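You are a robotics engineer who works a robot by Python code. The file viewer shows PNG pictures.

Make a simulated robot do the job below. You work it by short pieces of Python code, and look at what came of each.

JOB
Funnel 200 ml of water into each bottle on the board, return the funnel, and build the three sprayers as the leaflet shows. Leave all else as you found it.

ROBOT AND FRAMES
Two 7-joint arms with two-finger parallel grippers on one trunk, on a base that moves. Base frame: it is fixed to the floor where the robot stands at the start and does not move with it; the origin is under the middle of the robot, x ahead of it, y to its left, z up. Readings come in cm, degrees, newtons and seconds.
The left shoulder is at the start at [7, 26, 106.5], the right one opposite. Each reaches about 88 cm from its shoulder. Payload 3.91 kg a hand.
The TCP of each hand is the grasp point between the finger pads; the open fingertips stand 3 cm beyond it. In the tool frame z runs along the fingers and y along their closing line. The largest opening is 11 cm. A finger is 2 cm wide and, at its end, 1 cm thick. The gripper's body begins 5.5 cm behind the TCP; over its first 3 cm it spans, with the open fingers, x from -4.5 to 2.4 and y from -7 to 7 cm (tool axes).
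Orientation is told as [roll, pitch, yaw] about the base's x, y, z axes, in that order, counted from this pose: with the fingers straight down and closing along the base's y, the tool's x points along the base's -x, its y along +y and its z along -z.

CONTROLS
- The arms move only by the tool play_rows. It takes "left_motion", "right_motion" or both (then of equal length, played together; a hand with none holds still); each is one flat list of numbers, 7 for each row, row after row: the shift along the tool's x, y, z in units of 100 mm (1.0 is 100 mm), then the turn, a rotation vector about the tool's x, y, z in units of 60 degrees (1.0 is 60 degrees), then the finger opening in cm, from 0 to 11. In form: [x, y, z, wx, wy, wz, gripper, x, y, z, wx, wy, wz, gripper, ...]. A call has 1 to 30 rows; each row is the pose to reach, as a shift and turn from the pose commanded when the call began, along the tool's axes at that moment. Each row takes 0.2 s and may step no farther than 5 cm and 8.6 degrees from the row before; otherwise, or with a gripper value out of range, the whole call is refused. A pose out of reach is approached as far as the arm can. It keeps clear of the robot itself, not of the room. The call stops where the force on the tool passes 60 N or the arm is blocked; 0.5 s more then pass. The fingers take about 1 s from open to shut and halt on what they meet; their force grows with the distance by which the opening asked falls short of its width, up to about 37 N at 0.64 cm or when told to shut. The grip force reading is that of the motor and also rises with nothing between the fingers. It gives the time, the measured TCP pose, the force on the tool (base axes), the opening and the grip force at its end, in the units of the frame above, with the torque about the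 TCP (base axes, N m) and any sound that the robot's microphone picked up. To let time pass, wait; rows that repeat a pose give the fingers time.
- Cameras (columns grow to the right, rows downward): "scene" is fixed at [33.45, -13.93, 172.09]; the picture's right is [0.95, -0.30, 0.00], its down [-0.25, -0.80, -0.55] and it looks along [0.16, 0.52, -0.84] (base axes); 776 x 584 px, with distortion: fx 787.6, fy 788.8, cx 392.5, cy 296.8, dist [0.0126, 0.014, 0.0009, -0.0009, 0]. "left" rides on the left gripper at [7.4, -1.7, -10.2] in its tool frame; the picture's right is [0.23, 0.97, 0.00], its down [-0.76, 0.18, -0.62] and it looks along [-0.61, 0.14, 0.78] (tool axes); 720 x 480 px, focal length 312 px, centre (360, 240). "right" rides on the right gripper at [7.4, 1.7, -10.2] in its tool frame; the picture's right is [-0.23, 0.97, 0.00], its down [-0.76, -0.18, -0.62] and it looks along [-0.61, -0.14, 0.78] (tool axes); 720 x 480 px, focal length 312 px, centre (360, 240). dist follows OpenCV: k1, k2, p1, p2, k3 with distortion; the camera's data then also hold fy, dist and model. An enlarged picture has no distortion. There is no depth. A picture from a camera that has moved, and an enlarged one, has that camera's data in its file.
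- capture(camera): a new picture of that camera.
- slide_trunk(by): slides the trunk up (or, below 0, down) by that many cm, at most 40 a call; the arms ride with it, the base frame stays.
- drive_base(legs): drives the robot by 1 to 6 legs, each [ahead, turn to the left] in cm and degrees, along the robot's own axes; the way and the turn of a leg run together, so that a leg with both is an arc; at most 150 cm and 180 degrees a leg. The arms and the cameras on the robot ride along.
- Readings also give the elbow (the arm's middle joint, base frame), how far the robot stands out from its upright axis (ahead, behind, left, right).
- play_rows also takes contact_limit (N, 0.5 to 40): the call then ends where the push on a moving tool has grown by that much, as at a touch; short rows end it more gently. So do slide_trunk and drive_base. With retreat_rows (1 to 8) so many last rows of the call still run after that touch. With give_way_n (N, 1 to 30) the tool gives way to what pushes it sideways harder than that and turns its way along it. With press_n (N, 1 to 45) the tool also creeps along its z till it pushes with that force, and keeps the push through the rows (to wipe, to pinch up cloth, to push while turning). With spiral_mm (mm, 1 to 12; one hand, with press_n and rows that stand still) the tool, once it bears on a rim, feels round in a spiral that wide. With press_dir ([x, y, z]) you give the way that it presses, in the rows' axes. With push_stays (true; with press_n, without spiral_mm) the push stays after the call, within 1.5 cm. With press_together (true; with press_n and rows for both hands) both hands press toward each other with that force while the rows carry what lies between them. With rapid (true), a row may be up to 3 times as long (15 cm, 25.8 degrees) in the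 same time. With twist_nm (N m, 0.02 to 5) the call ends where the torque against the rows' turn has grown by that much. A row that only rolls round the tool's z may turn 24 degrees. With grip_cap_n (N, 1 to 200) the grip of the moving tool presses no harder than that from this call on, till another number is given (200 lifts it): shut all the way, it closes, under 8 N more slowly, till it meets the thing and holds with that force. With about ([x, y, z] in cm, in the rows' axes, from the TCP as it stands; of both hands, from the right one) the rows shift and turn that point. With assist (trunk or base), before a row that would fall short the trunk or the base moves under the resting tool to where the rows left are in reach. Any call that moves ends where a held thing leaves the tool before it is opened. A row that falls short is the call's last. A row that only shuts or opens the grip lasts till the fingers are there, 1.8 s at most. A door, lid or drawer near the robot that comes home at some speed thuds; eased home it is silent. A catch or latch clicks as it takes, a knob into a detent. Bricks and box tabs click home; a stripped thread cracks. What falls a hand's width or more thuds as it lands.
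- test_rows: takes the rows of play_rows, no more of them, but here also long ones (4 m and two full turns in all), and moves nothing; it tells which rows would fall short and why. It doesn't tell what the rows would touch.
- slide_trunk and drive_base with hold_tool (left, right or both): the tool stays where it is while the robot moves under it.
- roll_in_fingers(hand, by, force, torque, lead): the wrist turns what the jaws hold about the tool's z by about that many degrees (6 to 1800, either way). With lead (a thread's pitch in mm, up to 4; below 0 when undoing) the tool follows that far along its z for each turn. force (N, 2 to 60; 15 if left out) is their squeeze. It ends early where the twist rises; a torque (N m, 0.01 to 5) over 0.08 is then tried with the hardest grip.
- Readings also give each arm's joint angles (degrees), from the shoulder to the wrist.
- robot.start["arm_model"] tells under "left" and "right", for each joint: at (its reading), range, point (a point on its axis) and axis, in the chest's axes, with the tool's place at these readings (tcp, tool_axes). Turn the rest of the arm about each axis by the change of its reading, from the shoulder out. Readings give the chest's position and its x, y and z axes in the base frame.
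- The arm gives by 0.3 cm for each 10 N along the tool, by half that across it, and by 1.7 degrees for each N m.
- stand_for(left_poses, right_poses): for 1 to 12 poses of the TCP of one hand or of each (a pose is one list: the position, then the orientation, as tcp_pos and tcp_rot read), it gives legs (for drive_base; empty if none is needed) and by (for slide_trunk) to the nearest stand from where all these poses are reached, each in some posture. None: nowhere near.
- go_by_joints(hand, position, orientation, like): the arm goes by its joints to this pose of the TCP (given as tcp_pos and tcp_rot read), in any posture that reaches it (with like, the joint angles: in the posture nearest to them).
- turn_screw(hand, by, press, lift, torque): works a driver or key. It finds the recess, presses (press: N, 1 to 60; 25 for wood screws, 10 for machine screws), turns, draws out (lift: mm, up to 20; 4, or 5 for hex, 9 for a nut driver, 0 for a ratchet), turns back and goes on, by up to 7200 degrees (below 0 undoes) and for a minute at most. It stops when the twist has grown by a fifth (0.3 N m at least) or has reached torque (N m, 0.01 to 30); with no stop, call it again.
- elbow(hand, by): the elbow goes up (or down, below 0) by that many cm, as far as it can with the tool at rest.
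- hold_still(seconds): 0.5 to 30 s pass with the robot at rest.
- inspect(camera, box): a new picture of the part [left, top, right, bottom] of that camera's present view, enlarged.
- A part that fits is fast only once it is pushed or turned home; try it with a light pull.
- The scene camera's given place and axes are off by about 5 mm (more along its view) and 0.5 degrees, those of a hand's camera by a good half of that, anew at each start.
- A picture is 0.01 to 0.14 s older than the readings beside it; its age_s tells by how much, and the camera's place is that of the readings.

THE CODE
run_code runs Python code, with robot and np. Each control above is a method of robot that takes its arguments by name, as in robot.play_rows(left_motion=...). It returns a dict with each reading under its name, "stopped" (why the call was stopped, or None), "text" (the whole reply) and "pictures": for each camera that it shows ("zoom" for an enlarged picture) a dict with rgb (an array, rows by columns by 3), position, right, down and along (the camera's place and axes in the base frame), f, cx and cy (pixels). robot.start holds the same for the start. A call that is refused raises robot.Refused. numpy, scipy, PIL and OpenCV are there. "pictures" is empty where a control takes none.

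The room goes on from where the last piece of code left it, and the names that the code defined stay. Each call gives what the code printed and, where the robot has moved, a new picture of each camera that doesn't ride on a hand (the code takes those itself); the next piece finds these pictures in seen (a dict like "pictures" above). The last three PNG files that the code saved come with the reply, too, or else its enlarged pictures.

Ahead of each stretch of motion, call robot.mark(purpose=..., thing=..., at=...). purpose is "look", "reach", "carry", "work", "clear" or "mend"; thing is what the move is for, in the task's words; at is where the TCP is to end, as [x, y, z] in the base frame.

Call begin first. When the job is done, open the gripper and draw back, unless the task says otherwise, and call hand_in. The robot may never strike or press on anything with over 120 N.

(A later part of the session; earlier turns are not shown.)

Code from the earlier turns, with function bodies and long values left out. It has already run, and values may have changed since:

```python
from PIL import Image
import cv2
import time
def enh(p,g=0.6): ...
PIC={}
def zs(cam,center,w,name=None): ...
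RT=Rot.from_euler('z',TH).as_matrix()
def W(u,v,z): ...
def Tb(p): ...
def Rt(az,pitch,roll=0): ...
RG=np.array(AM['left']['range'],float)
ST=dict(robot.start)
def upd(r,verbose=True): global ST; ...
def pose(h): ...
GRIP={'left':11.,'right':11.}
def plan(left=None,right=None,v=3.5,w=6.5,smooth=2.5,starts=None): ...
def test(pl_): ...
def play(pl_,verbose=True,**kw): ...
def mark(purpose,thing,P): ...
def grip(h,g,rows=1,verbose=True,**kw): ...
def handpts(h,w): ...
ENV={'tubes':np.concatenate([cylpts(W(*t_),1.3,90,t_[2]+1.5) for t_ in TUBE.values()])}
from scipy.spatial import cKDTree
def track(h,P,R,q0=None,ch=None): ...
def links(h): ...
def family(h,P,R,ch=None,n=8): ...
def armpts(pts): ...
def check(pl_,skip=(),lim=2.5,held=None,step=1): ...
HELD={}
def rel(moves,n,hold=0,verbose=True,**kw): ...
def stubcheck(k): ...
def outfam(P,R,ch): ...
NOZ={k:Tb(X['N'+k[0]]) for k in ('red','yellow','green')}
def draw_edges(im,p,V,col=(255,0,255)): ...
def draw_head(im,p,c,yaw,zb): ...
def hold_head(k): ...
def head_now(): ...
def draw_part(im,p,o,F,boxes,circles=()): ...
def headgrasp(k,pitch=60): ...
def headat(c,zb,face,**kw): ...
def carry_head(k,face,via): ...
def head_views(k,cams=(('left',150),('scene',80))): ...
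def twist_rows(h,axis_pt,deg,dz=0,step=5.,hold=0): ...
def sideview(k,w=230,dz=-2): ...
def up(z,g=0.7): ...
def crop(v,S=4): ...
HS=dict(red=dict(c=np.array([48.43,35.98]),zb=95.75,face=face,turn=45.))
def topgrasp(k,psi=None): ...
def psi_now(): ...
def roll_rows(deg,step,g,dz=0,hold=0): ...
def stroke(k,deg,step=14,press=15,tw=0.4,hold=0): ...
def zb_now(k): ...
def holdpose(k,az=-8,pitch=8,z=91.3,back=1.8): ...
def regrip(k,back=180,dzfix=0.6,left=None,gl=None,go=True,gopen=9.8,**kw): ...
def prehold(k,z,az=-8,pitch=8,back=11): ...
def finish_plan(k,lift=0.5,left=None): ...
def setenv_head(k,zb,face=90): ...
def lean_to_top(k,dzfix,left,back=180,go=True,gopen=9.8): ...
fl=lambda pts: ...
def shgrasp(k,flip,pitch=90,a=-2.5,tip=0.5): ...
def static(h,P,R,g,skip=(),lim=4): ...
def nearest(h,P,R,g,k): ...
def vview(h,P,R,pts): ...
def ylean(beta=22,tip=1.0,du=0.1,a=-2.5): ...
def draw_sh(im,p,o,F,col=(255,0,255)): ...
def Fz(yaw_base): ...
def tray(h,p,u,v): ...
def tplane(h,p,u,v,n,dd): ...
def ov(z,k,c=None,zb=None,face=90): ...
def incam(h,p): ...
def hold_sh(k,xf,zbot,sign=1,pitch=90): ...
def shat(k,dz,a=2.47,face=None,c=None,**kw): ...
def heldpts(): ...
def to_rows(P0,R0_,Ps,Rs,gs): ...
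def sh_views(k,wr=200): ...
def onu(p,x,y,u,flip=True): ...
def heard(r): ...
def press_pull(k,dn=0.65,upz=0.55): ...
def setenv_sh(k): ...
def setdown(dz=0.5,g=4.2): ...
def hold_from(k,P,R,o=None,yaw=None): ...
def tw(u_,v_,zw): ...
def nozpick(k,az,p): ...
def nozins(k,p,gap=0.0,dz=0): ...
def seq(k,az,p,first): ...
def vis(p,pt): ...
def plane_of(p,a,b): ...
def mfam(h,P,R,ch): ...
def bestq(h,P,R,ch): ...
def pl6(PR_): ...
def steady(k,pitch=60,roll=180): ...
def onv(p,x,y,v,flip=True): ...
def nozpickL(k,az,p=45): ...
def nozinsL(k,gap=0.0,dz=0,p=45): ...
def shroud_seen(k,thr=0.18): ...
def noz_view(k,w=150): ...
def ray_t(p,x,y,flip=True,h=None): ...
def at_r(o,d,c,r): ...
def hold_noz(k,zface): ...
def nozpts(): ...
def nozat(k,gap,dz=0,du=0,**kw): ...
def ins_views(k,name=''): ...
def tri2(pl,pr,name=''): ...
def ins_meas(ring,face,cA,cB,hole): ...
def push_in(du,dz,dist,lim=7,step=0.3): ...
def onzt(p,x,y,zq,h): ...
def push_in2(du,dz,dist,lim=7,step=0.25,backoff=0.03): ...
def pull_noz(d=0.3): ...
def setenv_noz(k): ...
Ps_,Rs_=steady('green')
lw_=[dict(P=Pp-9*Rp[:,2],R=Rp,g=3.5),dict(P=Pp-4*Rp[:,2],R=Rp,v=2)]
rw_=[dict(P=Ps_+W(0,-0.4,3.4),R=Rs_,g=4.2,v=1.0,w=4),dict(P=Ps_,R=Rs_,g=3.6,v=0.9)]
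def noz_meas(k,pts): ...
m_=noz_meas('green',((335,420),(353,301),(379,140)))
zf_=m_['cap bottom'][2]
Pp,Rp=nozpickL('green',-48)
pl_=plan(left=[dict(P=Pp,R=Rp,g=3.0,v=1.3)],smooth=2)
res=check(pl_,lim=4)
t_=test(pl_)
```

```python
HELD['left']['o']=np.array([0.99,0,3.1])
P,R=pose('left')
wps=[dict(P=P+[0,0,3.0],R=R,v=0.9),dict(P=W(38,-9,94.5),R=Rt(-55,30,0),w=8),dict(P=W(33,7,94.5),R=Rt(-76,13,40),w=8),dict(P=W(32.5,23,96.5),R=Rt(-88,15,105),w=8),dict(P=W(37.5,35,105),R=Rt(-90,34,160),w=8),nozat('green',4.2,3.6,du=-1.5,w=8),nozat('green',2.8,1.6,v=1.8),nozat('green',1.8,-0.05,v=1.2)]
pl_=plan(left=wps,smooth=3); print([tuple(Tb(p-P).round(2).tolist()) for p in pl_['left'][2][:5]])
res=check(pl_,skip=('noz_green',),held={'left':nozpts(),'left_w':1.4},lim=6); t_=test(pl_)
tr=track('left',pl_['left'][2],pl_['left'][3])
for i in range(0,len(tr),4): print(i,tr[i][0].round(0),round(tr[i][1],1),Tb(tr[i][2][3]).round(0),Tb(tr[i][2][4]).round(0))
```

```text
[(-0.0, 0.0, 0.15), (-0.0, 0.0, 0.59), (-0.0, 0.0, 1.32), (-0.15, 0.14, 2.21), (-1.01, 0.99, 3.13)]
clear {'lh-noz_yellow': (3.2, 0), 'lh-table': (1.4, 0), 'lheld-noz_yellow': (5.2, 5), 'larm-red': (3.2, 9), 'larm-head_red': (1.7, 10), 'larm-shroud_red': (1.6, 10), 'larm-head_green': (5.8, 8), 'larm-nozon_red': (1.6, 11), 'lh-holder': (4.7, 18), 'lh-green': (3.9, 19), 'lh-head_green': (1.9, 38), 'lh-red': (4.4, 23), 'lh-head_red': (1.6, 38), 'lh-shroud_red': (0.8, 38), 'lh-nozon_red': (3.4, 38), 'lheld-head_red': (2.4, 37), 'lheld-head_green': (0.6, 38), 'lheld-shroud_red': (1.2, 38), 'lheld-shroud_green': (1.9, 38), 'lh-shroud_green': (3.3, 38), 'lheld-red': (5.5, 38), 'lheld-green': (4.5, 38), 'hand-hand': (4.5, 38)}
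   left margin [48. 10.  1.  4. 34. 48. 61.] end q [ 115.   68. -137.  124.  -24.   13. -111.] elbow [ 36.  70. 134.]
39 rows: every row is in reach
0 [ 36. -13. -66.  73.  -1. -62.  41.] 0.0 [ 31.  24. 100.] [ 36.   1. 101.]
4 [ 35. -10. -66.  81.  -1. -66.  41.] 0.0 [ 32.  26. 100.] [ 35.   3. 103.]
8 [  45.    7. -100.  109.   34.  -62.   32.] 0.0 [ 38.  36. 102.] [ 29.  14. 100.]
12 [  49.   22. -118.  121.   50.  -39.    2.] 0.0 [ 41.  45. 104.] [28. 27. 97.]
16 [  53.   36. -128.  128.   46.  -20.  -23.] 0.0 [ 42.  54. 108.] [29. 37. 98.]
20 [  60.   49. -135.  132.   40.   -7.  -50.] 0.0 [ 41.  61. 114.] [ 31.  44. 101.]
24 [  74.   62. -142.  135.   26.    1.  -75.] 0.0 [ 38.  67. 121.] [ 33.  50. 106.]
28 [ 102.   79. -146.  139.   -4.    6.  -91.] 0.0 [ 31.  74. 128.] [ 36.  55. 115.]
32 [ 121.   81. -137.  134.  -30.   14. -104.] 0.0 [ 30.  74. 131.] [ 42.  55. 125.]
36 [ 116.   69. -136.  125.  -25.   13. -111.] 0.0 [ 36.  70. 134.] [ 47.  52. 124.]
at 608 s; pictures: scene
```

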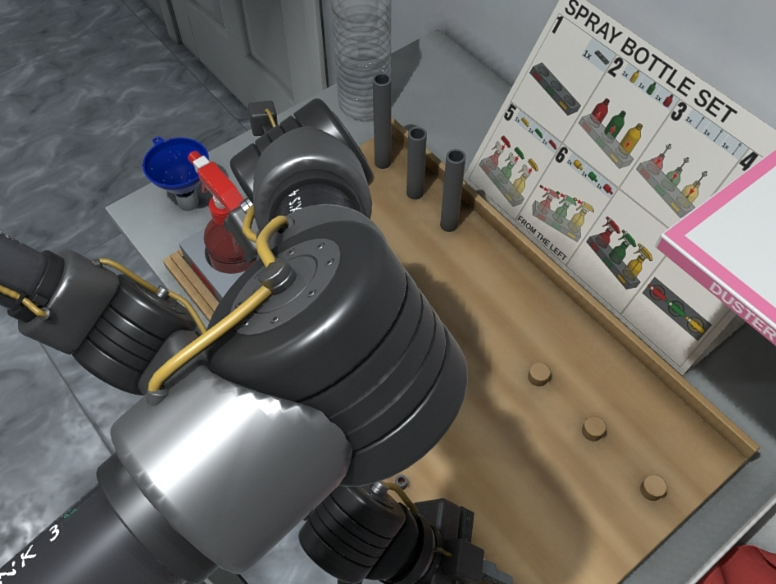

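```python
OBJ=cKDTree(np.concatenate([v for k,v in ENV.items() if k in ('red','green','yellow','funnel') or k.startswith(('head_','shroud_','nozon_'))]))
def score(wps,start=None,q0=None,tail=3,verbose=False):
    pl=plan(left=wps,smooth=3,starts=start); Ps,Rs=pl['left'][2],pl['left'][3]; tr=track('left',Ps,Rs,q0=q0); Pr,Rr_=pose('right'); rh=cKDTree(handpts('right',2.1)@Rr_.T+Pr)
    ca=9;ch=9;mj=99; hp0=handpts('left',2)[::3]
    for i,(q,e,pts) in enumerate(tr):
        ap=armpts(pts); A=np.array([a for a,_ in ap]); rr=np.array([a for _,a in ap])+1.0
        ca=min(ca,(OBJ.query(A)[0]-rr).min(),(rh.query(A)[0]-rr).min()); m=np.minimum(q-RG[:,0],RG[:,1]-q); m[1]-=6; mj=min(mj,m.min()-10*e)
        if tail<=i<len(tr)-7: hp=hp0@Rs[i].T+Ps[i]; ch=min(ch,OBJ.query(hp)[0].min(),rh.query(hp)[0].min())
    if verbose: print('arm',round(ca,1),'hand',round(ch,1),'joint',round(mj,1),'rows',len(Ps))
    return min(ca,5.5)+min(ch,4)+0.5*min(mj,8)-0.08*len(Ps)-3*max(0,3-ca)-3*max(0,2.5-ch)-max(0,3-mj)
def mk(x,k,P,R):
    x=np.reshape(x,(-1,6))
    return [dict(P=P+[0,0,3.0],R=R,v=0.9)]+[dict(P=W(*a[:3]),R=Rt(*a[3:]),w=8) for a in x]+[nozat(k,4.2,3.6,du=-1.5,w=8),nozat(k,2.8,1.6,v=1.8),nozat(k,1.8,-0.05,v=1.2)]
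def opt(x0,f,T=40,seed=0):
    rg=np.random.default_rng(seed); x=np.array(x0,float); best=f(x); t0=time.time(); sg=np.array([1.5,2,1.2,6,5,10]); n=0
    while time.time()-t0<T:
        y=x+rg.normal(size=x.shape)*sg*(rg.random(x.shape)<0.25); s=f(y); n+=1
        if s>best: x,best=y,s
    print(n,round(best,2)); return x
x0=[[36,-8,94.5,-48,32,0],[31,7,94.5,-66,20,25],[31,23,96.5,-82,16,95],[37.5,35,104,-90,32,160]]
score(mk(x0,'green',P,R),verbose=True)
xg=opt(x0,lambda x:score(mk(x,'green',P,R)),T=45); print(xg.round(1)); score(mk(xg,'green',P,R),verbose=True)
```

```text
arm -6.2 hand 4.2 joint -593.8 rows 40
47 7.86
[[ 35.7  -8.6  92.8 -70.8  24.1  -9.3]
 [ 32.7   4.1 100.  -66.   14.4  24.9]
 [ 31.7  21.9  96.1 -58.6  -1.4  84.8]
 [ 36.   38.7 103.7 -95.7  24.6 154.5]]
arm 4.9 hand 4.7 joint 4.4 rows 40
at 608 s; pictures: none, as the robot has not moved
```

```python
cands=[[[37,-8.5,93.5,-62,27,0],[33,5,96,-68,14,25],[32,22,96,-70,5,85],[36,38,103.5,-90,26,155]],
[[37,-8.5,93.5,-65,25,0],[33,6,96,-72,12,20],[32,22,96.5,-76,8,80],[36,38,103.5,-92,26,152]],
[[37,-8.5,93.5,-62,26,0],[33,6,96,-68,10,15],[32,23,96,-72,6,75],[36,39,103,-90,25,150]],
[[37,-8.5,93.5,-60,24,0],[33,8,95,-66,8,20],[32,25,96,-72,6,85],[37,39,103.5,-90,27,155]],
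[[37,-8.5,93.5,-66,26,-5],[33,6,97,-72,14,20],[32,22,97,-70,5,85],[36,39,103.5,-92,25,155]]]
for x in cands: score(mk(x,'green',P,R),verbose=True)
```

```text
arm 4.6 hand 4.2 joint 4.4 rows 39
arm 4.8 hand 3.5 joint 4.4 rows 39
arm 4.8 hand 3.9 joint 4.4 rows 40
arm 4.2 hand 4.0 joint 4.4 rows 40
arm 4.8 hand 4.3 joint 4.4 rows 40
at 608 s; pictures: none, as the robot has not moved
```

```python
wps=mk(cands[0],'green',P,R); pl_=plan(left=wps,smooth=3)
res=check(pl_,skip=('noz_green',),held={'left':nozpts(),'left_w':1.4},lim=5); t_=test(pl_)
first=[p-P for p in pl_['left'][2][:5]]
if 'every' in t_['text'] and all(np.hypot(d[0],d[1])<0.08 for d in first if d[2]<1.6) and min(v[0] for k,v in res.items() if 'arm' in k or k=='hand-hand')>3.5:
    mark('carry','green nozzle',nozat('green',0)['P'])
    r=play(pl_); del ENV['noz_green']; print(Tb(ST['left_elbow']).round(0),heard(r))
    ins_views('green')
```

```text
clear {'lh-noz_yellow': (3.2, 0), 'lh-table': (1.4, 0), 'lh-shroud_red': (0.8, 38), 'lh-head_red': (1.6, 38), 'lh-nozon_red': (3.4, 38), 'lheld-shroud_red': (1.2, 38), 'lheld-head_red': (2.4, 37), 'lh-head_green': (1.9, 38), 'lheld-head_green': (0.6, 38), 'lheld-shroud_green': (1.9, 38), 'lh-shroud_green': (3.3, 38), 'lheld-green': (4.5, 38), 'hand-hand': (4.5, 38)}
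   left margin [91. 10. 37.  8. 37. 50. 59.] end q [  76.   73.  -84.  124.  -45.   11. -113.] elbow [ 35.  71. 126.]
39 rows: every row is in reach
t 619.6 stopped: None
  left uvz [ 48.84  32.84 104.59] z [-0.004 -0.706 -0.708] x [ 0.001 -0.708  0.706] w 1.33 gf 36.9 F [-0.5, -0.4, -0.7] T [-0.03, 0.01, -0.04] q [72.9, 72.6, -79.4, 123.6, -47.0, 11.6, -112.8]
  right uvz [ 48.51  23.04 105.4 ] z [ 0.004  0.498 -0.867] x [0.005 0.867 0.498] w 2.11 gf 36.9 F [0.3, 0.1, 0.6] T [-0.03, 0.01, -0.02] q [106.9, -11.7, -118.7, 83.5, -27.6, 21.4, -87.1]
   left joints allow a turn about the tool's z of: [60.0, -280.0]
  err left [ 0.29 -0.07 -0.02] [ 0.2   0.21 -0.11]
[ 35.  71. 125.] []
at 620 s; pictures: scene, z1.png, z2.png
```

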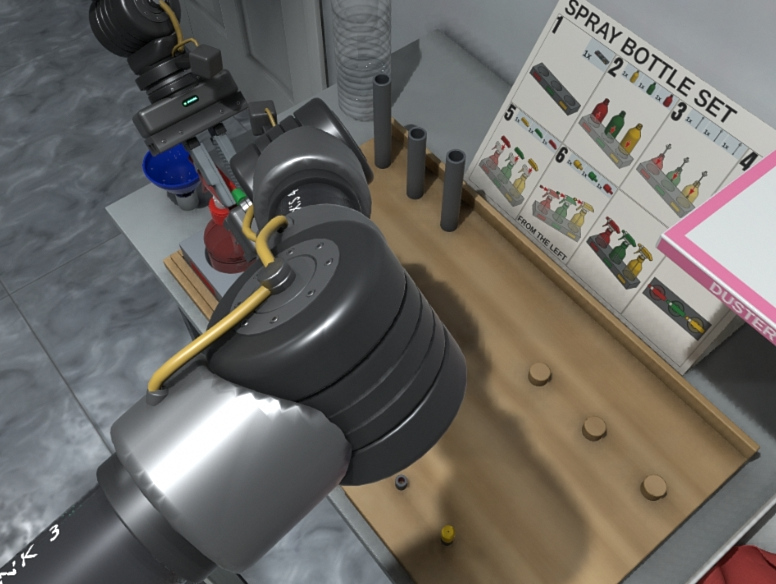

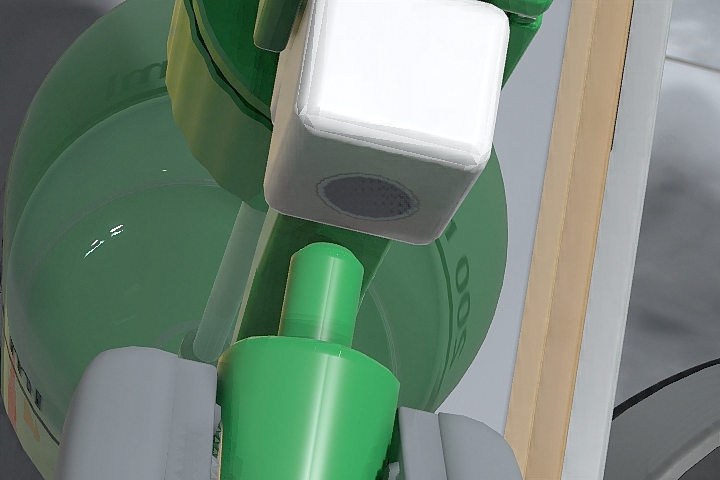

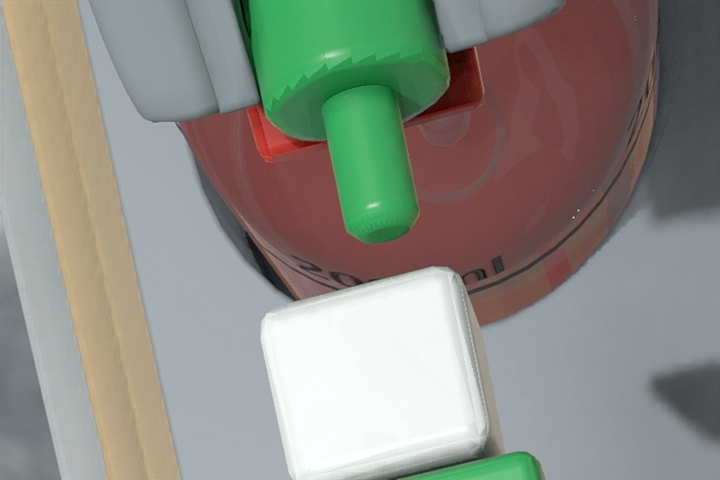

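```python
out,H=ins_meas(((327,264),(382,216)),((309,377),(360,101)),((299,112),(453,267)),((486,152),(262,314)),(368,197))
```

```text
ring [ 48.85  29.01 103.2 ] [ 48.75  29.02 103.21]
face [ 48.83  29.92 103.09] [ 48.75  29.93 103.1 ]
cornerA [ 49.37  28.26 104.06] [ 49.27  28.27 104.06]
cornerB [ 47.91  28.25 104.11] [ 47.8   28.26 104.13]
hole [ 48.59  28.29 102.99]
left  view: hole - pin [-0.27 -0.73 -0.21] nose mid - pin [-0.22 -0.76  0.89]
right view: nose mid - pin [-0.22 -0.76  0.89] pin axis [ 0.   -0.91  0.11]
model face [ 48.83  29.95 103.09]
at 620 s; pictures: none, as the robot has not moved
```

```python
def rect_face(p,poseL,vq,uc,zc,half=1.2):
    P_,R_=poseL; q=incam('left',p); us=np.arange(-half,half,0.005); U,Zz=np.meshgrid(us,-us)
    pts=np.stack([uc+U,vq+0*U,zc+Zz],-1)@RT.T; d=(pts-P_)@R_-q['position']
    x=q['cx']+q['f']*(d@q['right'])/(d@q['along']); y=q['cy']+q['f']*(d@q['down'])/(d@q['along'])
    im=cv2.remap(enh(p,0.55),x.astype('f4'),y.astype('f4'),cv2.INTER_CUBIC).copy(); n=len(us)
    for t in np.arange(-1,1.01,0.5):
        i=int(round((t+half)/0.005)); cv2.line(im,(0,i),(12,i),(255,255,0),1); cv2.line(im,(n-12,i),(n,i),(255,255,0),1); cv2.line(im,(i,0),(i,12),(255,255,0),1)
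    cv2.drawMarker(im,(n//2,n//2),(0,255,255),cv2.MARKER_CROSS,30,1); return im
a=rect_face(PIC['l_insb'],PIC['posesb']['left'],39.92,48.58,101.06); b=rect_face(PIC['l_ins'],pose('left'),28.31,48.59,103.04)
Image.fromarray(np.hstack([a,b])).save('z1.png')
z=PIC['l_ins']
for nm,(x,y),vq,dz in (('pin tip top',(329,242),29.01-0.09,-0.2),):
    o,d=ray_t(z,x,y,False,'left'); print(nm,(o+d*(vq-o[1])/d[1]+[0,0,dz]).round(2))
```

```text
pin tip top [ 48.89  28.92 103.2 ]
at 620 s; pictures: z1.png
```

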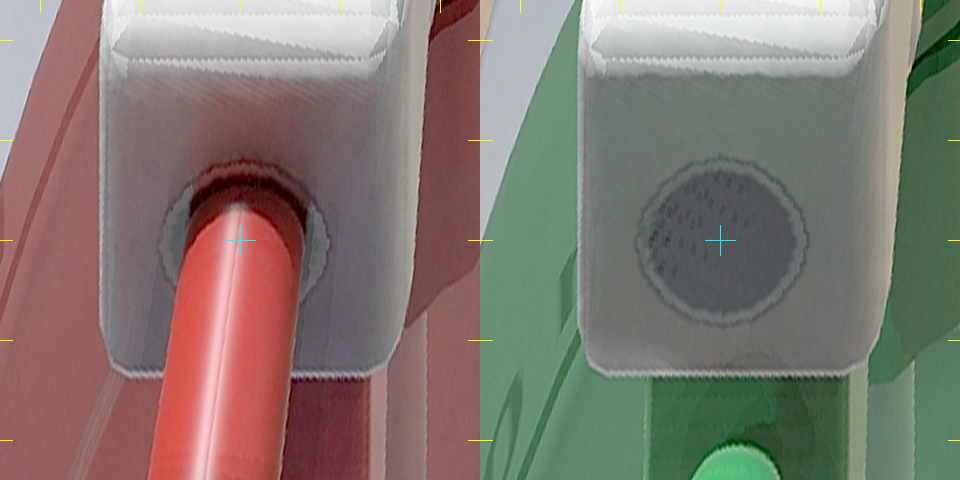

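```python
mark('work','green nozzle',nozat('green',0)['P'])
R=pose('left')[1]; rows=[]
for f,dv in [(0.7,0.1),(1,0.25)]+[(1,0.25+0.25*i) for i in range(1,8)]: rows+=[*map(float,R.T@W(-0.24*f,-dv,-0.14*f)/10),0,0,0,0]
v0=Tb(pose('left')[0])[1]; r=upd(robot.play_rows(left_motion=rows,contact_limit=7),False)
print('went',round(v0-Tb(pose('left')[0])[1],2),heard(r),r['stopped'],'FL',Tb(r['left_contact_force']).round(1),'FR',Tb(r['right_contact_force']).round(1))
ins_views('green','g1')
```

```text
went 0.95 [] stopped in row 7 (left hand): the force on the tool changed by as much as was asked; the commanded pose now lies on the row's line, as far along as the tool got FL [-0.6  0.   0. ] FR [-0.2 -1.2  0.6]
at 623 s; pictures: scene, z1.png, z2.png
```

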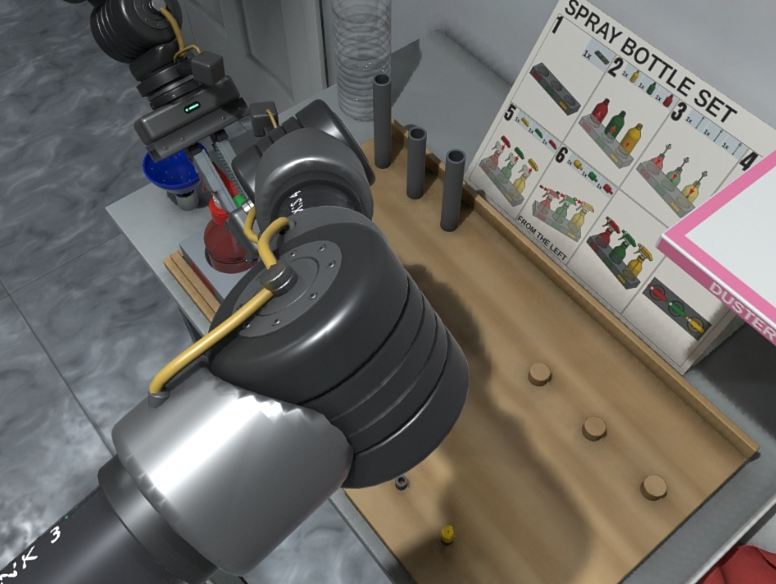

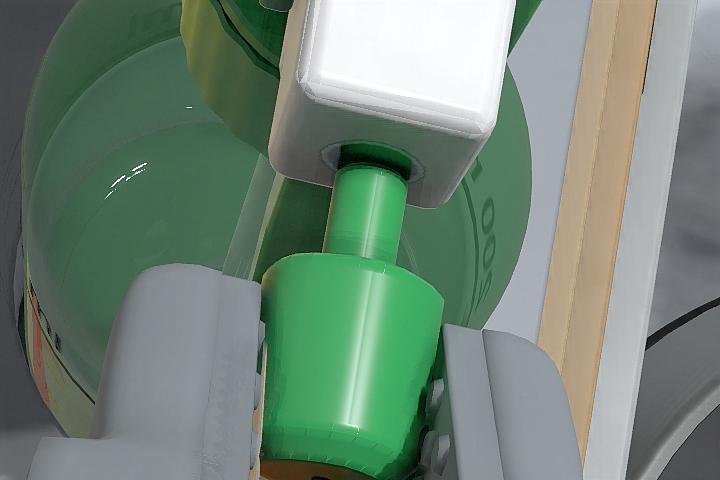

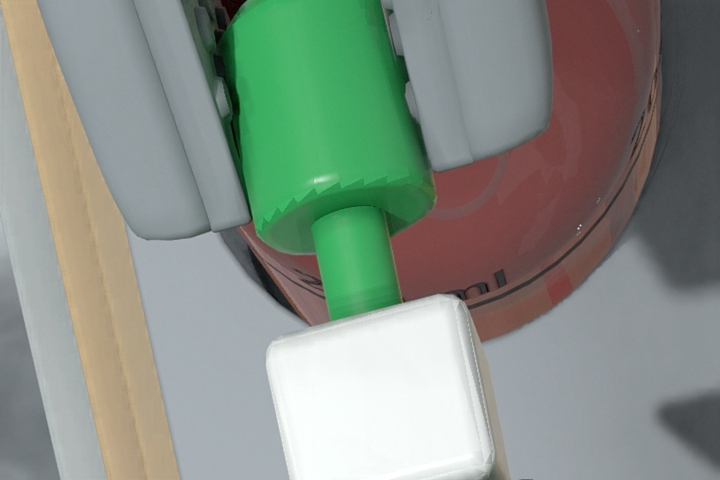

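```python
r=push_in2(0.06,0.14,1.4,backoff=0.0)
ins_views('green','g2')
```

```text
went 0.41 [] stopped in row 6 (left hand): the force on the tool changed by as much as was asked; the commanded pose now lies on the row's line, as far along as the tool got FL [-0.1  0.1 -0.1] FR [ 0.3 -0.  -0.3]
at 628 s; pictures: scene, z1.png, z2.png
```

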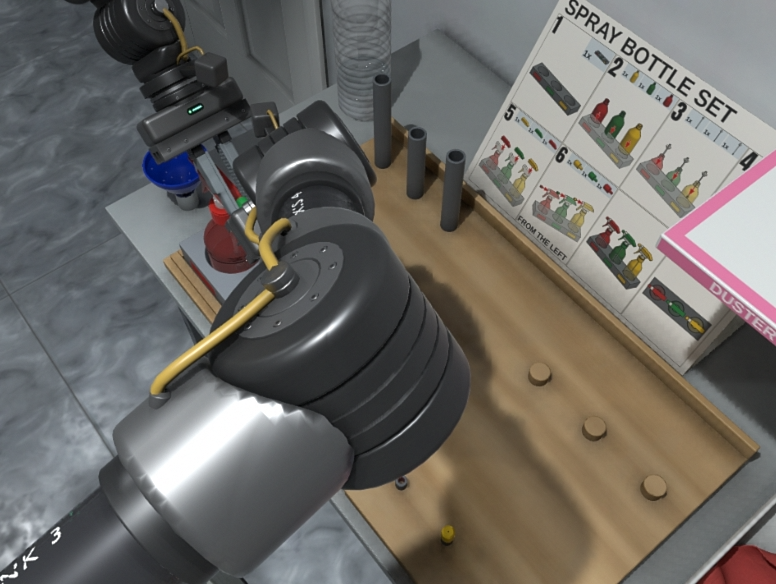

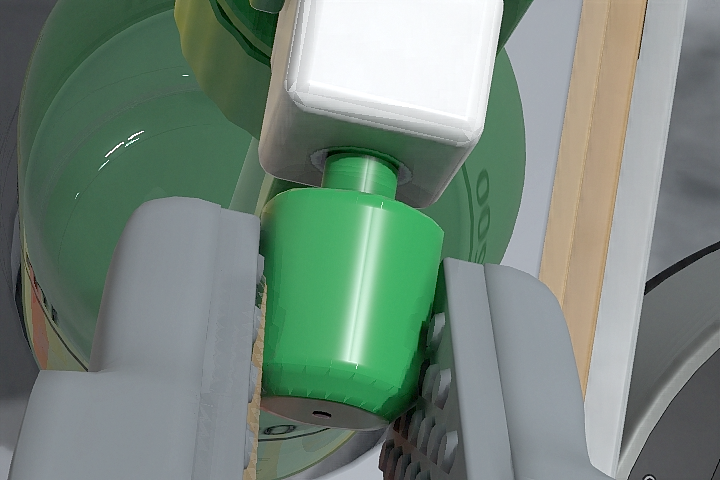

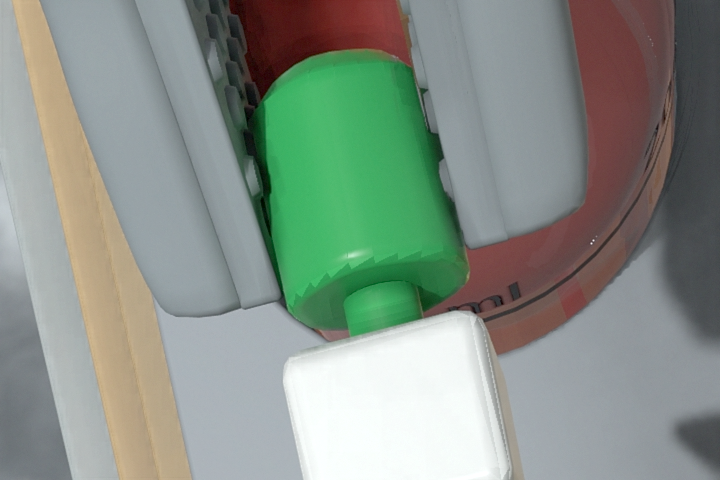

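```python
def press_home(dl=0.9,dr=0.9,lim=20,n=9):
    v0=Tb(pose('left')[0])[1]; w0=Tb(pose('right')[0])[1]
    r=rel({'left':W(0,-dl,0),'right':W(0,dr,0)},n,contact_limit=lim,verbose=False)
    print('left went',round(v0-Tb(pose('left')[0])[1],2),'right went',round(Tb(pose('right')[0])[1]-w0,2),heard(r),r['stopped'],'FL',Tb(r['left_contact_force']).round(1),'FR',Tb(r['right_contact_force']).round(1)); return r
r=press_home(0.9,1.0)
ins_views('green','g3')
```

```text
left went 0.37 right went 0.36 ['heard: snap'] None FL [ 2.6 15.7  1.5] FR [ -2.7 -15.6   1.6]
at 634 s; pictures: scene, z1.png, z2.png
```

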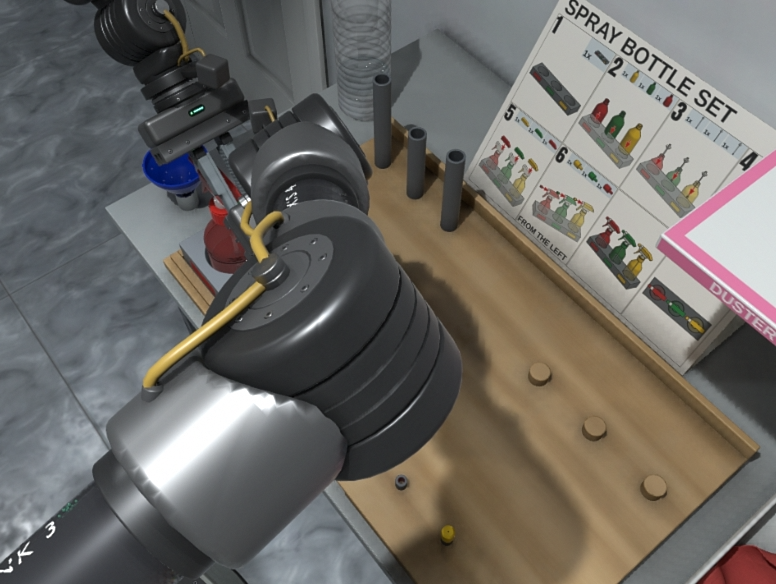

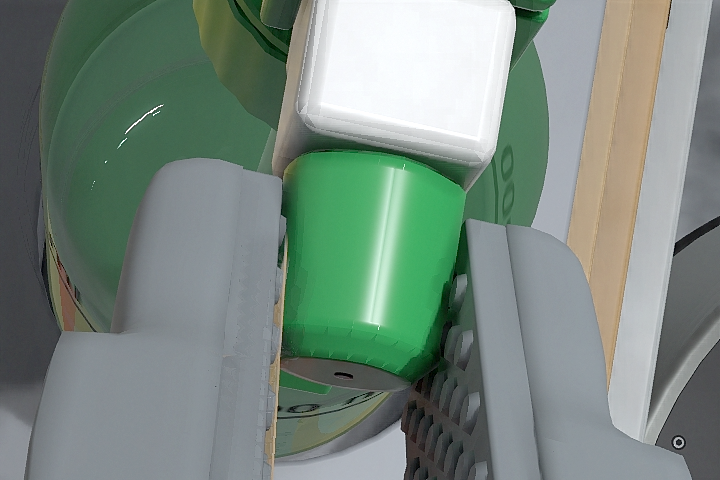

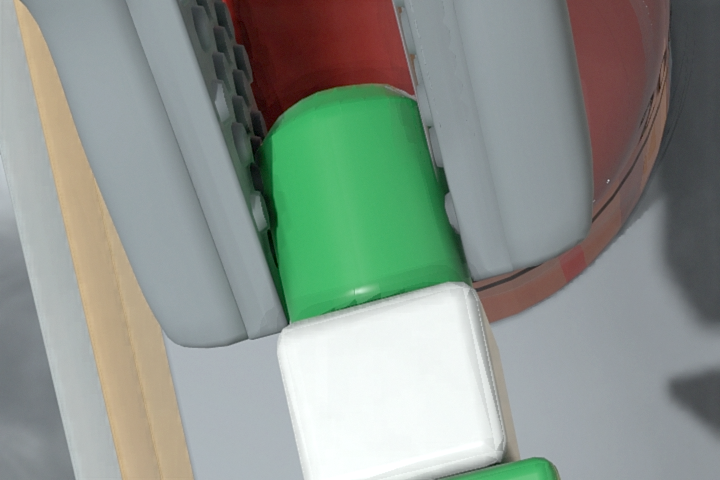

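```python
def ease_pull(dl,dr):
    r=rel({'left':W(0,dl,0),'right':W(0,-dr,0)},4,hold=2,verbose=False)
    print(heard(r),r['stopped'],'FL',Tb(r['left_mean force']).round(1),'FR',Tb(r['right_mean force']).round(1),Tb(pose('left')[0]).round(2),Tb(pose('right')[0]).round(2)); return r
r=ease_pull(0.85,0.65)
ins_views('green','g4')
```

```text
[] None FL [ 0.6 -2.9  2.7] FR [-0.9  1.5  0.5] [ 48.52  31.26 104.58] [ 48.58  23.09 105.43]
at 639 s; pictures: scene, z1.png, z2.png
```

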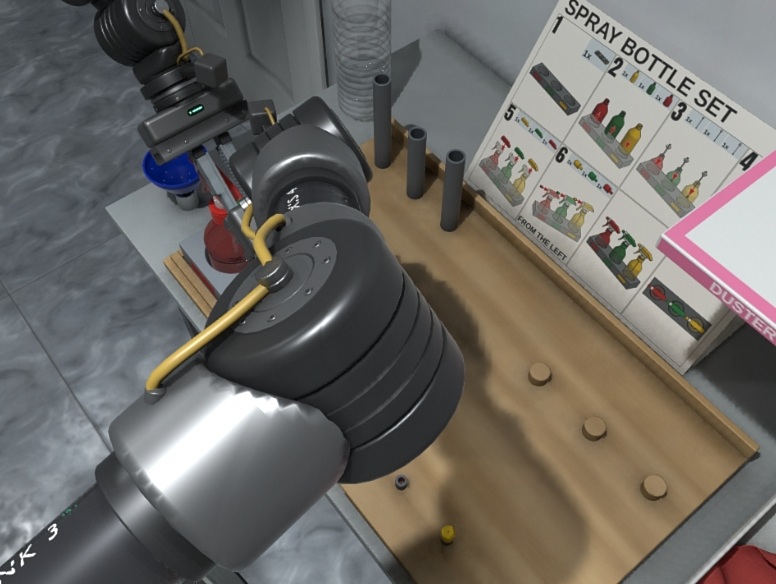

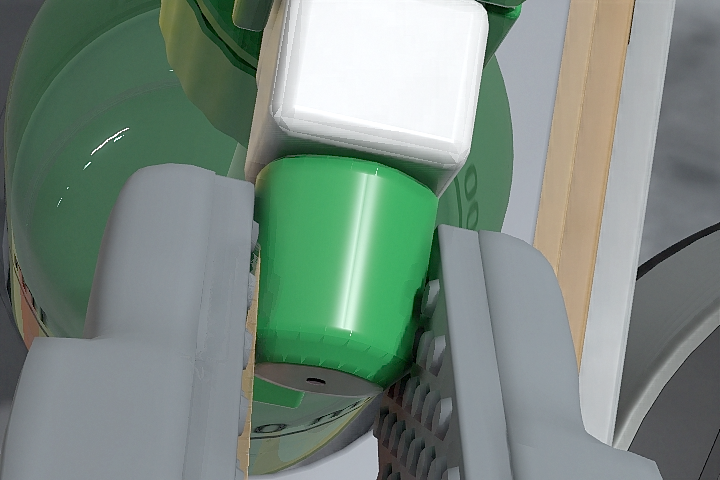

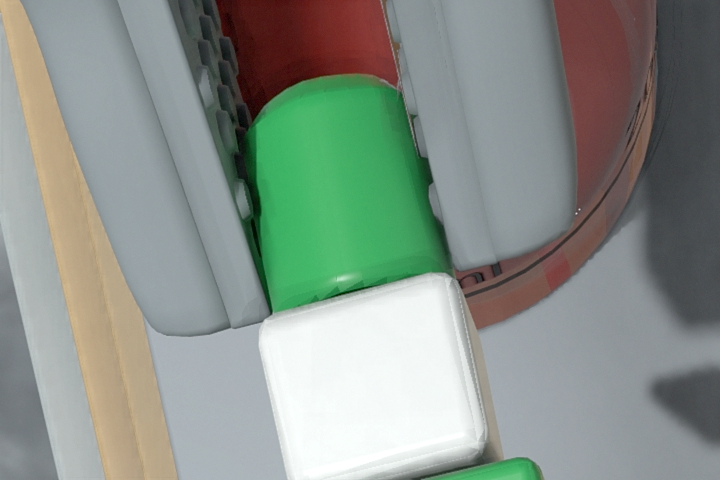

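```python
setenv_noz('green'); ZG=86.8
Pl,Rl=pose('left'); Pr,Rr_=pose('right'); Ps_,Rs_=steady('yellow')
rw_=[dict(P=Pr,R=Rr_,g=4.2,n=1),dict(P=Pr+W(0,-0.8,5.8),R=Rr_,v=1.5),dict(P=Ps_+W(0,1.5,4.8),R=Rs_,v=1.5),dict(P=Ps_+W(0,-0.3,3.4),R=Rs_,v=1.5)]
def back_route(x,az):
    Pp,Rp=nozpickL('yellow',az)
    return [dict(P=Pl+W(0,2.2,2.6),R=Rl,v=1.6)]+[dict(P=W(*a[:3]),R=Rt(*a[3:]),w=8) for a in x]+[dict(P=Pp-7*Rp[:,2],R=Rp,w=8),dict(P=Pp-4*Rp[:,2],R=Rp,v=2)]
GRIP['left']=3.6
C2=[([[43,37,108],[-90,40,172]],),]
xs=[[[44,37,108,-90,40,172],[36,38,103.5,-90,26,150],[32,22,96,-70,5,85],[33,7,95,-62,16,28]],
    [[44,37,108,-90,40,172],[36,37,103,-88,24,145],[32,22,96,-72,10,80],[34,5,95,-60,22,22]]]
for x in xs:
    for az in (-48,-55):
        lw_=back_route(x,az); score(lw_,verbose=True)
lw_=back_route(xs[1],-50)
pl_=plan(left=lw_,right=rw_,smooth=3); print(pl_['right'][4][:8].round(1),[round(p[2]-Pr[2],2) for p in pl_['right'][2][:8]]); res=check(pl_,lim=5,held={'right_w':2.2}); t_=test(pl_)
GRIP['left']=0
```

```text
arm 6.6 hand 3.4 joint 8.3 rows 35
arm -0.1 hand 3.4 joint 8.3 rows 34
arm 6.6 hand 3.4 joint 7.3 rows 35
arm 0.0 hand 3.4 joint 7.3 rows 34
[0.  0.9 2.6 4.2 4.2 4.2 4.2 4.2] [np.float64(0.0), np.float64(0.0), np.float64(0.03), np.float64(0.24), np.float64(0.65), np.float64(1.23), np.float64(1.83), np.float64(2.43)]
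clear {'lh-head_red': (2.8, 3), 'lh-head_green': (1.3, 0), 'lh-shroud_red': (1.7, 0), 'lh-shroud_green': (2.0, 0), 'lh-nozon_red': (3.8, 0), 'lh-nozon_green': (1.2, 0), 'lh-yellow': (4.9, 28), 'lh-noz_yellow': (3.2, 33), 'lh-table': (4.1, 33), 'rh-green': (2.0, 1), 'rh-head_green': (0.6, 1), 'rh-head_yellow': (2.2, 0), 'rh-shroud_yellow': (2.0, 33), 'rh-shroud_green': (0.3, 1), 'rh-nozon_green': (2.8, 0), 'hand-hand': (2.9, 0)}
   left margin [89. 21. 42.  7. 36. 40. 60.] end q [ 24.  -2. -56. 100.  -1. -73.  28.] elbow [28. 33. 95.]
   right margin [55. 11. 27. 50. 54. 88. 80.] end q [ 114.    4. -120.   94.  -28.   26.  -92.] elbow [ 33. -19. 143.]
34 rows: every row is in reach
at 641 s; pictures: scene
```

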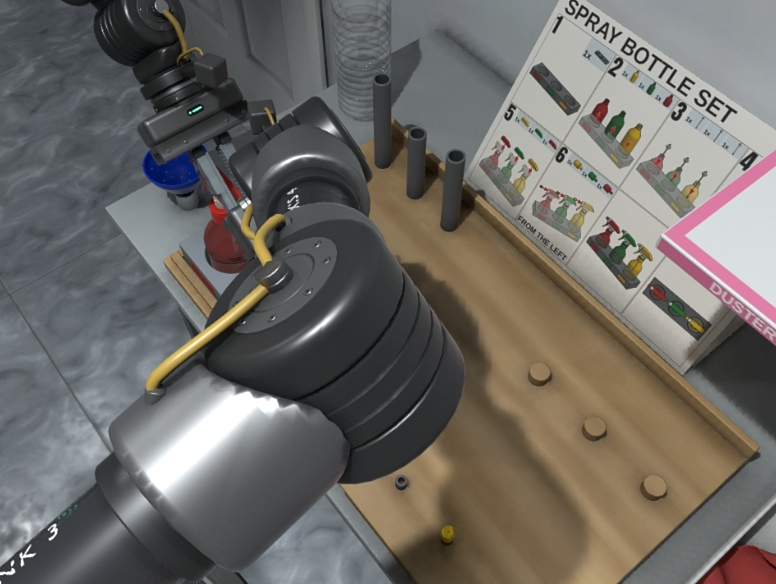

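```python
mark('clear','green nozzle and green sprayer',Pl+W(0,2.2,2.6))
GRIP['left']=3.6; GRIP['right']=4.2
r=upd(robot.play_rows(left_motion=[0,0,0,0,0,0,3.6],right_motion=[0,0,0,0,0,0,4.2]),False)
Pl,Rl=pose('left'); Pr,Rr_=pose('right')
rw_=[dict(P=Pr+W(0,-0.8,5.8),R=Rr_,v=1.5),dict(P=Ps_+W(0,1.5,4.8),R=Rs_,v=1.5),dict(P=Ps_+W(0,-0.3,3.4),R=Rs_,v=1.5)]
lw_=back_route(xs[1],-46); score(lw_,verbose=True)
pl_=plan(left=lw_,right=rw_,smooth=3); res=check(pl_,lim=5); t_=test(pl_)
if 'every' in t_['text'] and min([v[0] for k,v in res.items() if 'arm' in k]+[9])>3.5:
    mark('reach','yellow nozzle and yellow sprayer',nozpickL('yellow',-46)[0])
    r=play(pl_); print((links('left')@RT).round(0)[2:6],heard(r))
    noz_view('yellow')
    Image.fromarray(shroud_seen('yellow')).resize((440,720)).save('z3.png')
```

```text
arm 6.9 hand 3.4 joint 7.2 rows 35
clear {'lh-head_red': (2.8, 3), 'lh-head_green': (1.3, 0), 'lh-shroud_red': (1.7, 0), 'lh-shroud_green': (2.0, 0), 'lh-nozon_red': (3.7, 0), 'lh-nozon_green': (1.2, 1), 'lh-noz_yellow': (3.2, 34), 'lh-table': (4.1, 34), 'rh-green': (2.6, 0), 'rh-head_green': (1.5, 0), 'rh-head_yellow': (2.3, 0), 'rh-shroud_yellow': (2.0, 34), 'rh-shroud_green': (1.2, 0), 'rh-nozon_green': (3.2, 0), 'hand-hand': (3.0, 0)}
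   left margin [89. 19. 42.  7. 35. 38. 60.] end q [ 23.  -4. -61.  98.  23. -74.  10.] elbow [26. 31. 95.]
   right margin [55. 11. 27. 49. 54. 88. 80.] end q [ 114.    5. -120.   95.  -28.   26.  -92.] elbow [ 33. -19. 143.]
35 rows: every row is in reach
t 653.4 stopped: None
  left uvz [43.32 -6.34 90.82] z [ 0.489 -0.504 -0.712] x [-0.491  0.516 -0.702] w 3.65 gf 0.2 F [0.0, -1.0, -0.8] T [0.01, 0.0, -0.02] q [22.0, -4.7, -60.7, 98.5, 25.2, -73.9, 7.8]
  right uvz [ 48.57  11.27 110.55] z [ 0.003  0.505 -0.863] x [0.002 0.863 0.505] w 4.23 gf 0.0 F [-0.4, -0.3, -0.2] T [-0.01, 0.01, 0.03] q [113.1, 5.0, -118.7, 95.2, -29.1, 25.5, -92.6]
   left joints allow a turn about the tool's z of: [240.0, -10.0] / right joints allow a turn about the tool's z of: [280.0, -90.0]
  err left [-0.12  0.19 -0.33] [ 0.49  0.07 -0.12]
  err right [-0.03 -0.02 -0.15] [ 0.3  -0.09 -0.15]
[[ 16.  39. 118.]
 [ 26.  31.  95.]
 [ 30.   9. 101.]
 [ 34.   3. 104.]] []
at 655 s; pictures: scene, z1.png, z2.png, z3.png
```

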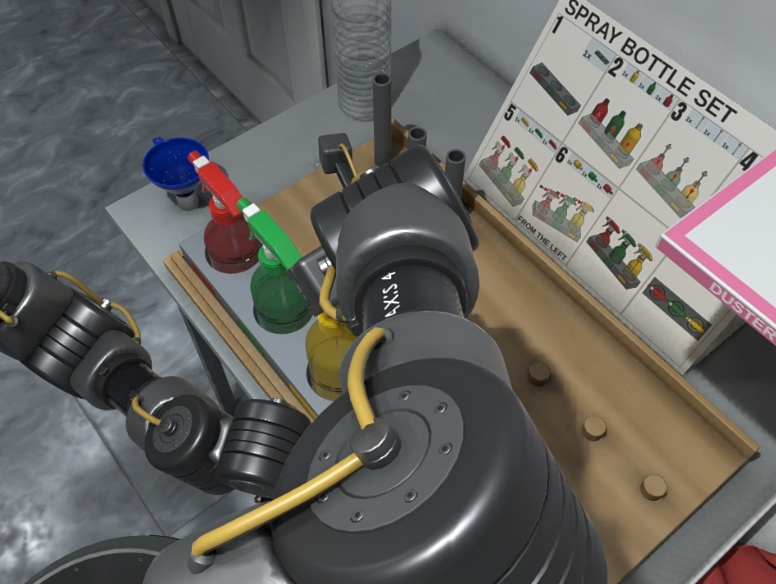

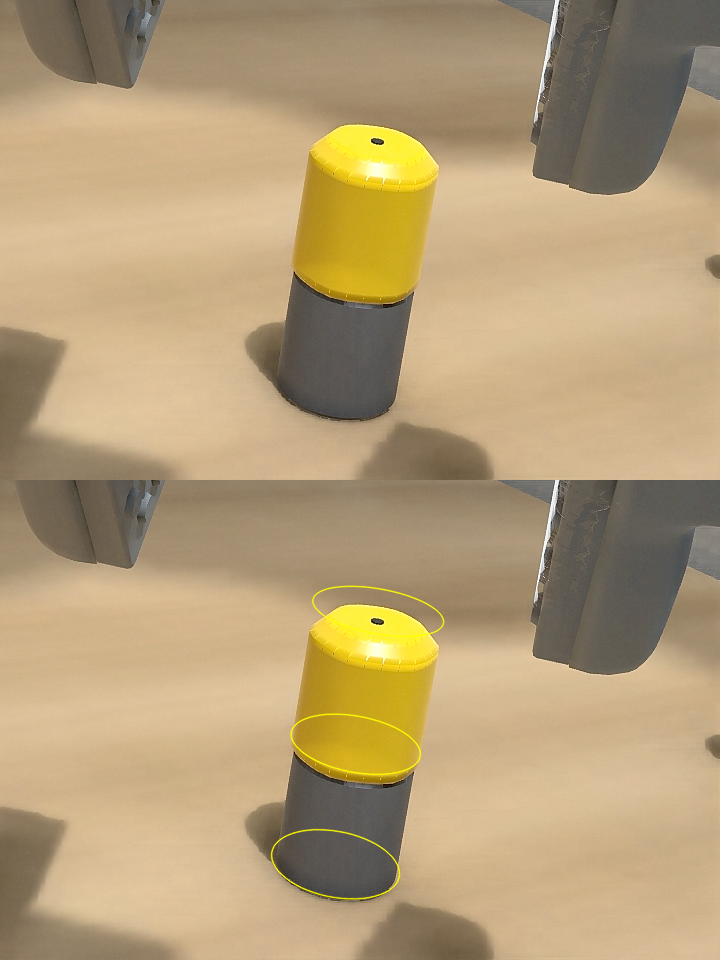

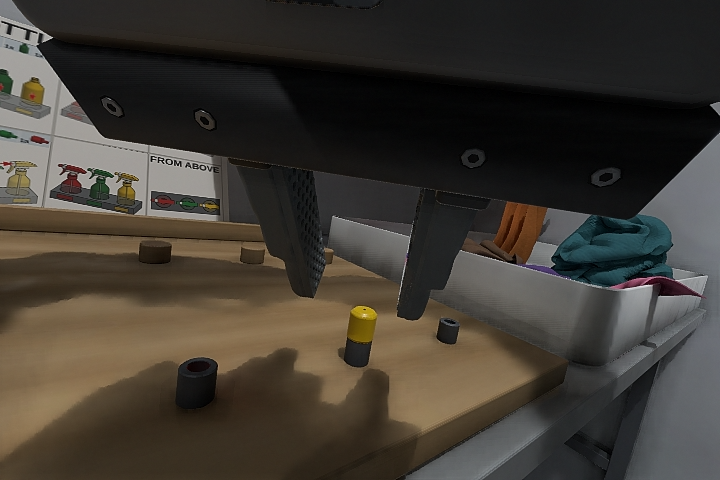

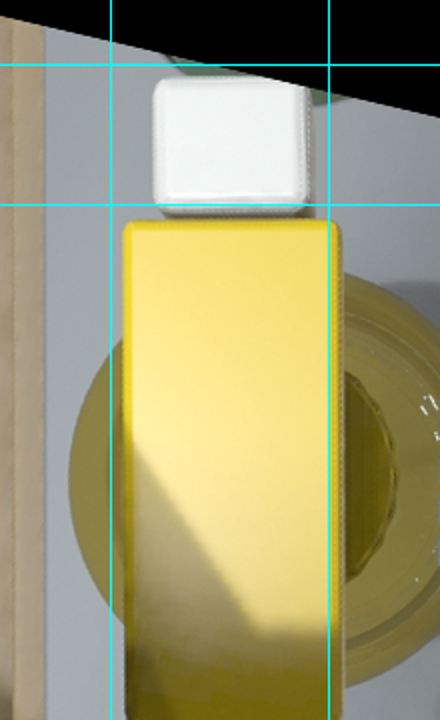

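```python
HS['yellow']['c']=HS['yellow']['c']+[0.07,-0.14]; setenv_head('yellow',HS['yellow']['zbf']); setenv_sh('yellow')
m_=noz_meas('yellow',((335,419),(353,302),(377,141)))
zf_=m_['cap bottom'][2]; NOZ['yellow']=m_['top'].copy(); ZG=zf_+1.40
Pp,Rp=nozpickL('yellow',-46); Ps_,Rs_=steady('yellow')
pl_=plan(left=[dict(P=Pp,R=Rp,g=3.0,v=1.3)],right=[dict(P=Ps_,R=Rs_,g=3.6,v=1.2)],smooth=2); res=check(pl_,lim=3); t_=test(pl_)
if 'every' in t_['text']:
    r=play(pl_,verbose=False); print(r['left_contact_force'],r['right_contact_force'],Tb(ST['left_elbow']).round(0),r['stopped'])
    GRIP['left']=0; GRIP['right']=0
    r=upd(robot.play_rows(left_motion=[0]*7,right_motion=[0]*7),False); print(r['left_width'],r['left_contact_force'],r['left_gripper_force'],r['right_width'],r['right_contact_force'],r['right_gripper_force'])
    z=zs('left',(360,190),170,'l_nozg3'); Image.fromarray(np.vstack([up(z),up(PIC['l_nozg2'])])).save('z1.png')
    hold_noz('yellow',zf_); HELD['left']['o']=np.array([0.99,0,3.1])
    P,R=pose('left')
    cy=[[[37,-2,93.5,-60,27,0],[33,10,96,-68,14,30],[32,22,97,-74,8,88],[37,31,107,-90,28,156]],
        [[37,-2,93.5,-60,27,0],[33,11,95,-70,12,35],[32,24,97,-78,8,95],[37,32,107.5,-92,28,158]],
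        [[37,-2,93.5,-60,27,0],[33,11,95,-70,12,35],[32.5,25,97,-80,8,95],[38,33,108,-90,26,160]]]
    for x in cy: score(mk(x,'yellow',P,R),verbose=True)
```

```text
foot [45.82 -9.35 83.86]
cap bottom [45.8  -9.31 85.26]
top [46.38 -9.77 86.86]
clear {'lh-noz_yellow': (0.8, 5), 'lh-table': (1.1, 5), 'rh-head_yellow': (1.3, 5), 'rh-shroud_yellow': (1.0, 5), 'rh-yellow': (2.3, 5)}
   left margin [ 87.  14.  87.  46.  59.  42. 164.] end q [ 21.  -9. -55.  88.  19. -66.   8.] elbow [25. 29. 95.]
   right margin [57. 27. 26. 49. 55. 89. 77.] end q [ 110.    4. -121.   94.  -28.   23.  -95.] elbow [ 34. -19. 140.]
6 rows: every row is in reach
[-0.6, -0.1, 0.7] [-0.2, 0.0, -0.2] [26. 30. 95.] None
1.34 [-0.9, 0.3, -0.8] 36.7 2.12 [-0.6, -0.2, 0.9] 37.3
cap face in tool [ 1.1  -0.15  3.17]
arm 2.8 hand 3.7 joint 1.5 rows 38
arm 2.8 hand 3.7 joint 2.5 rows 39
arm 2.8 hand 3.6 joint 3.9 rows 39
at 660 s; pictures: scene, z1.png
```

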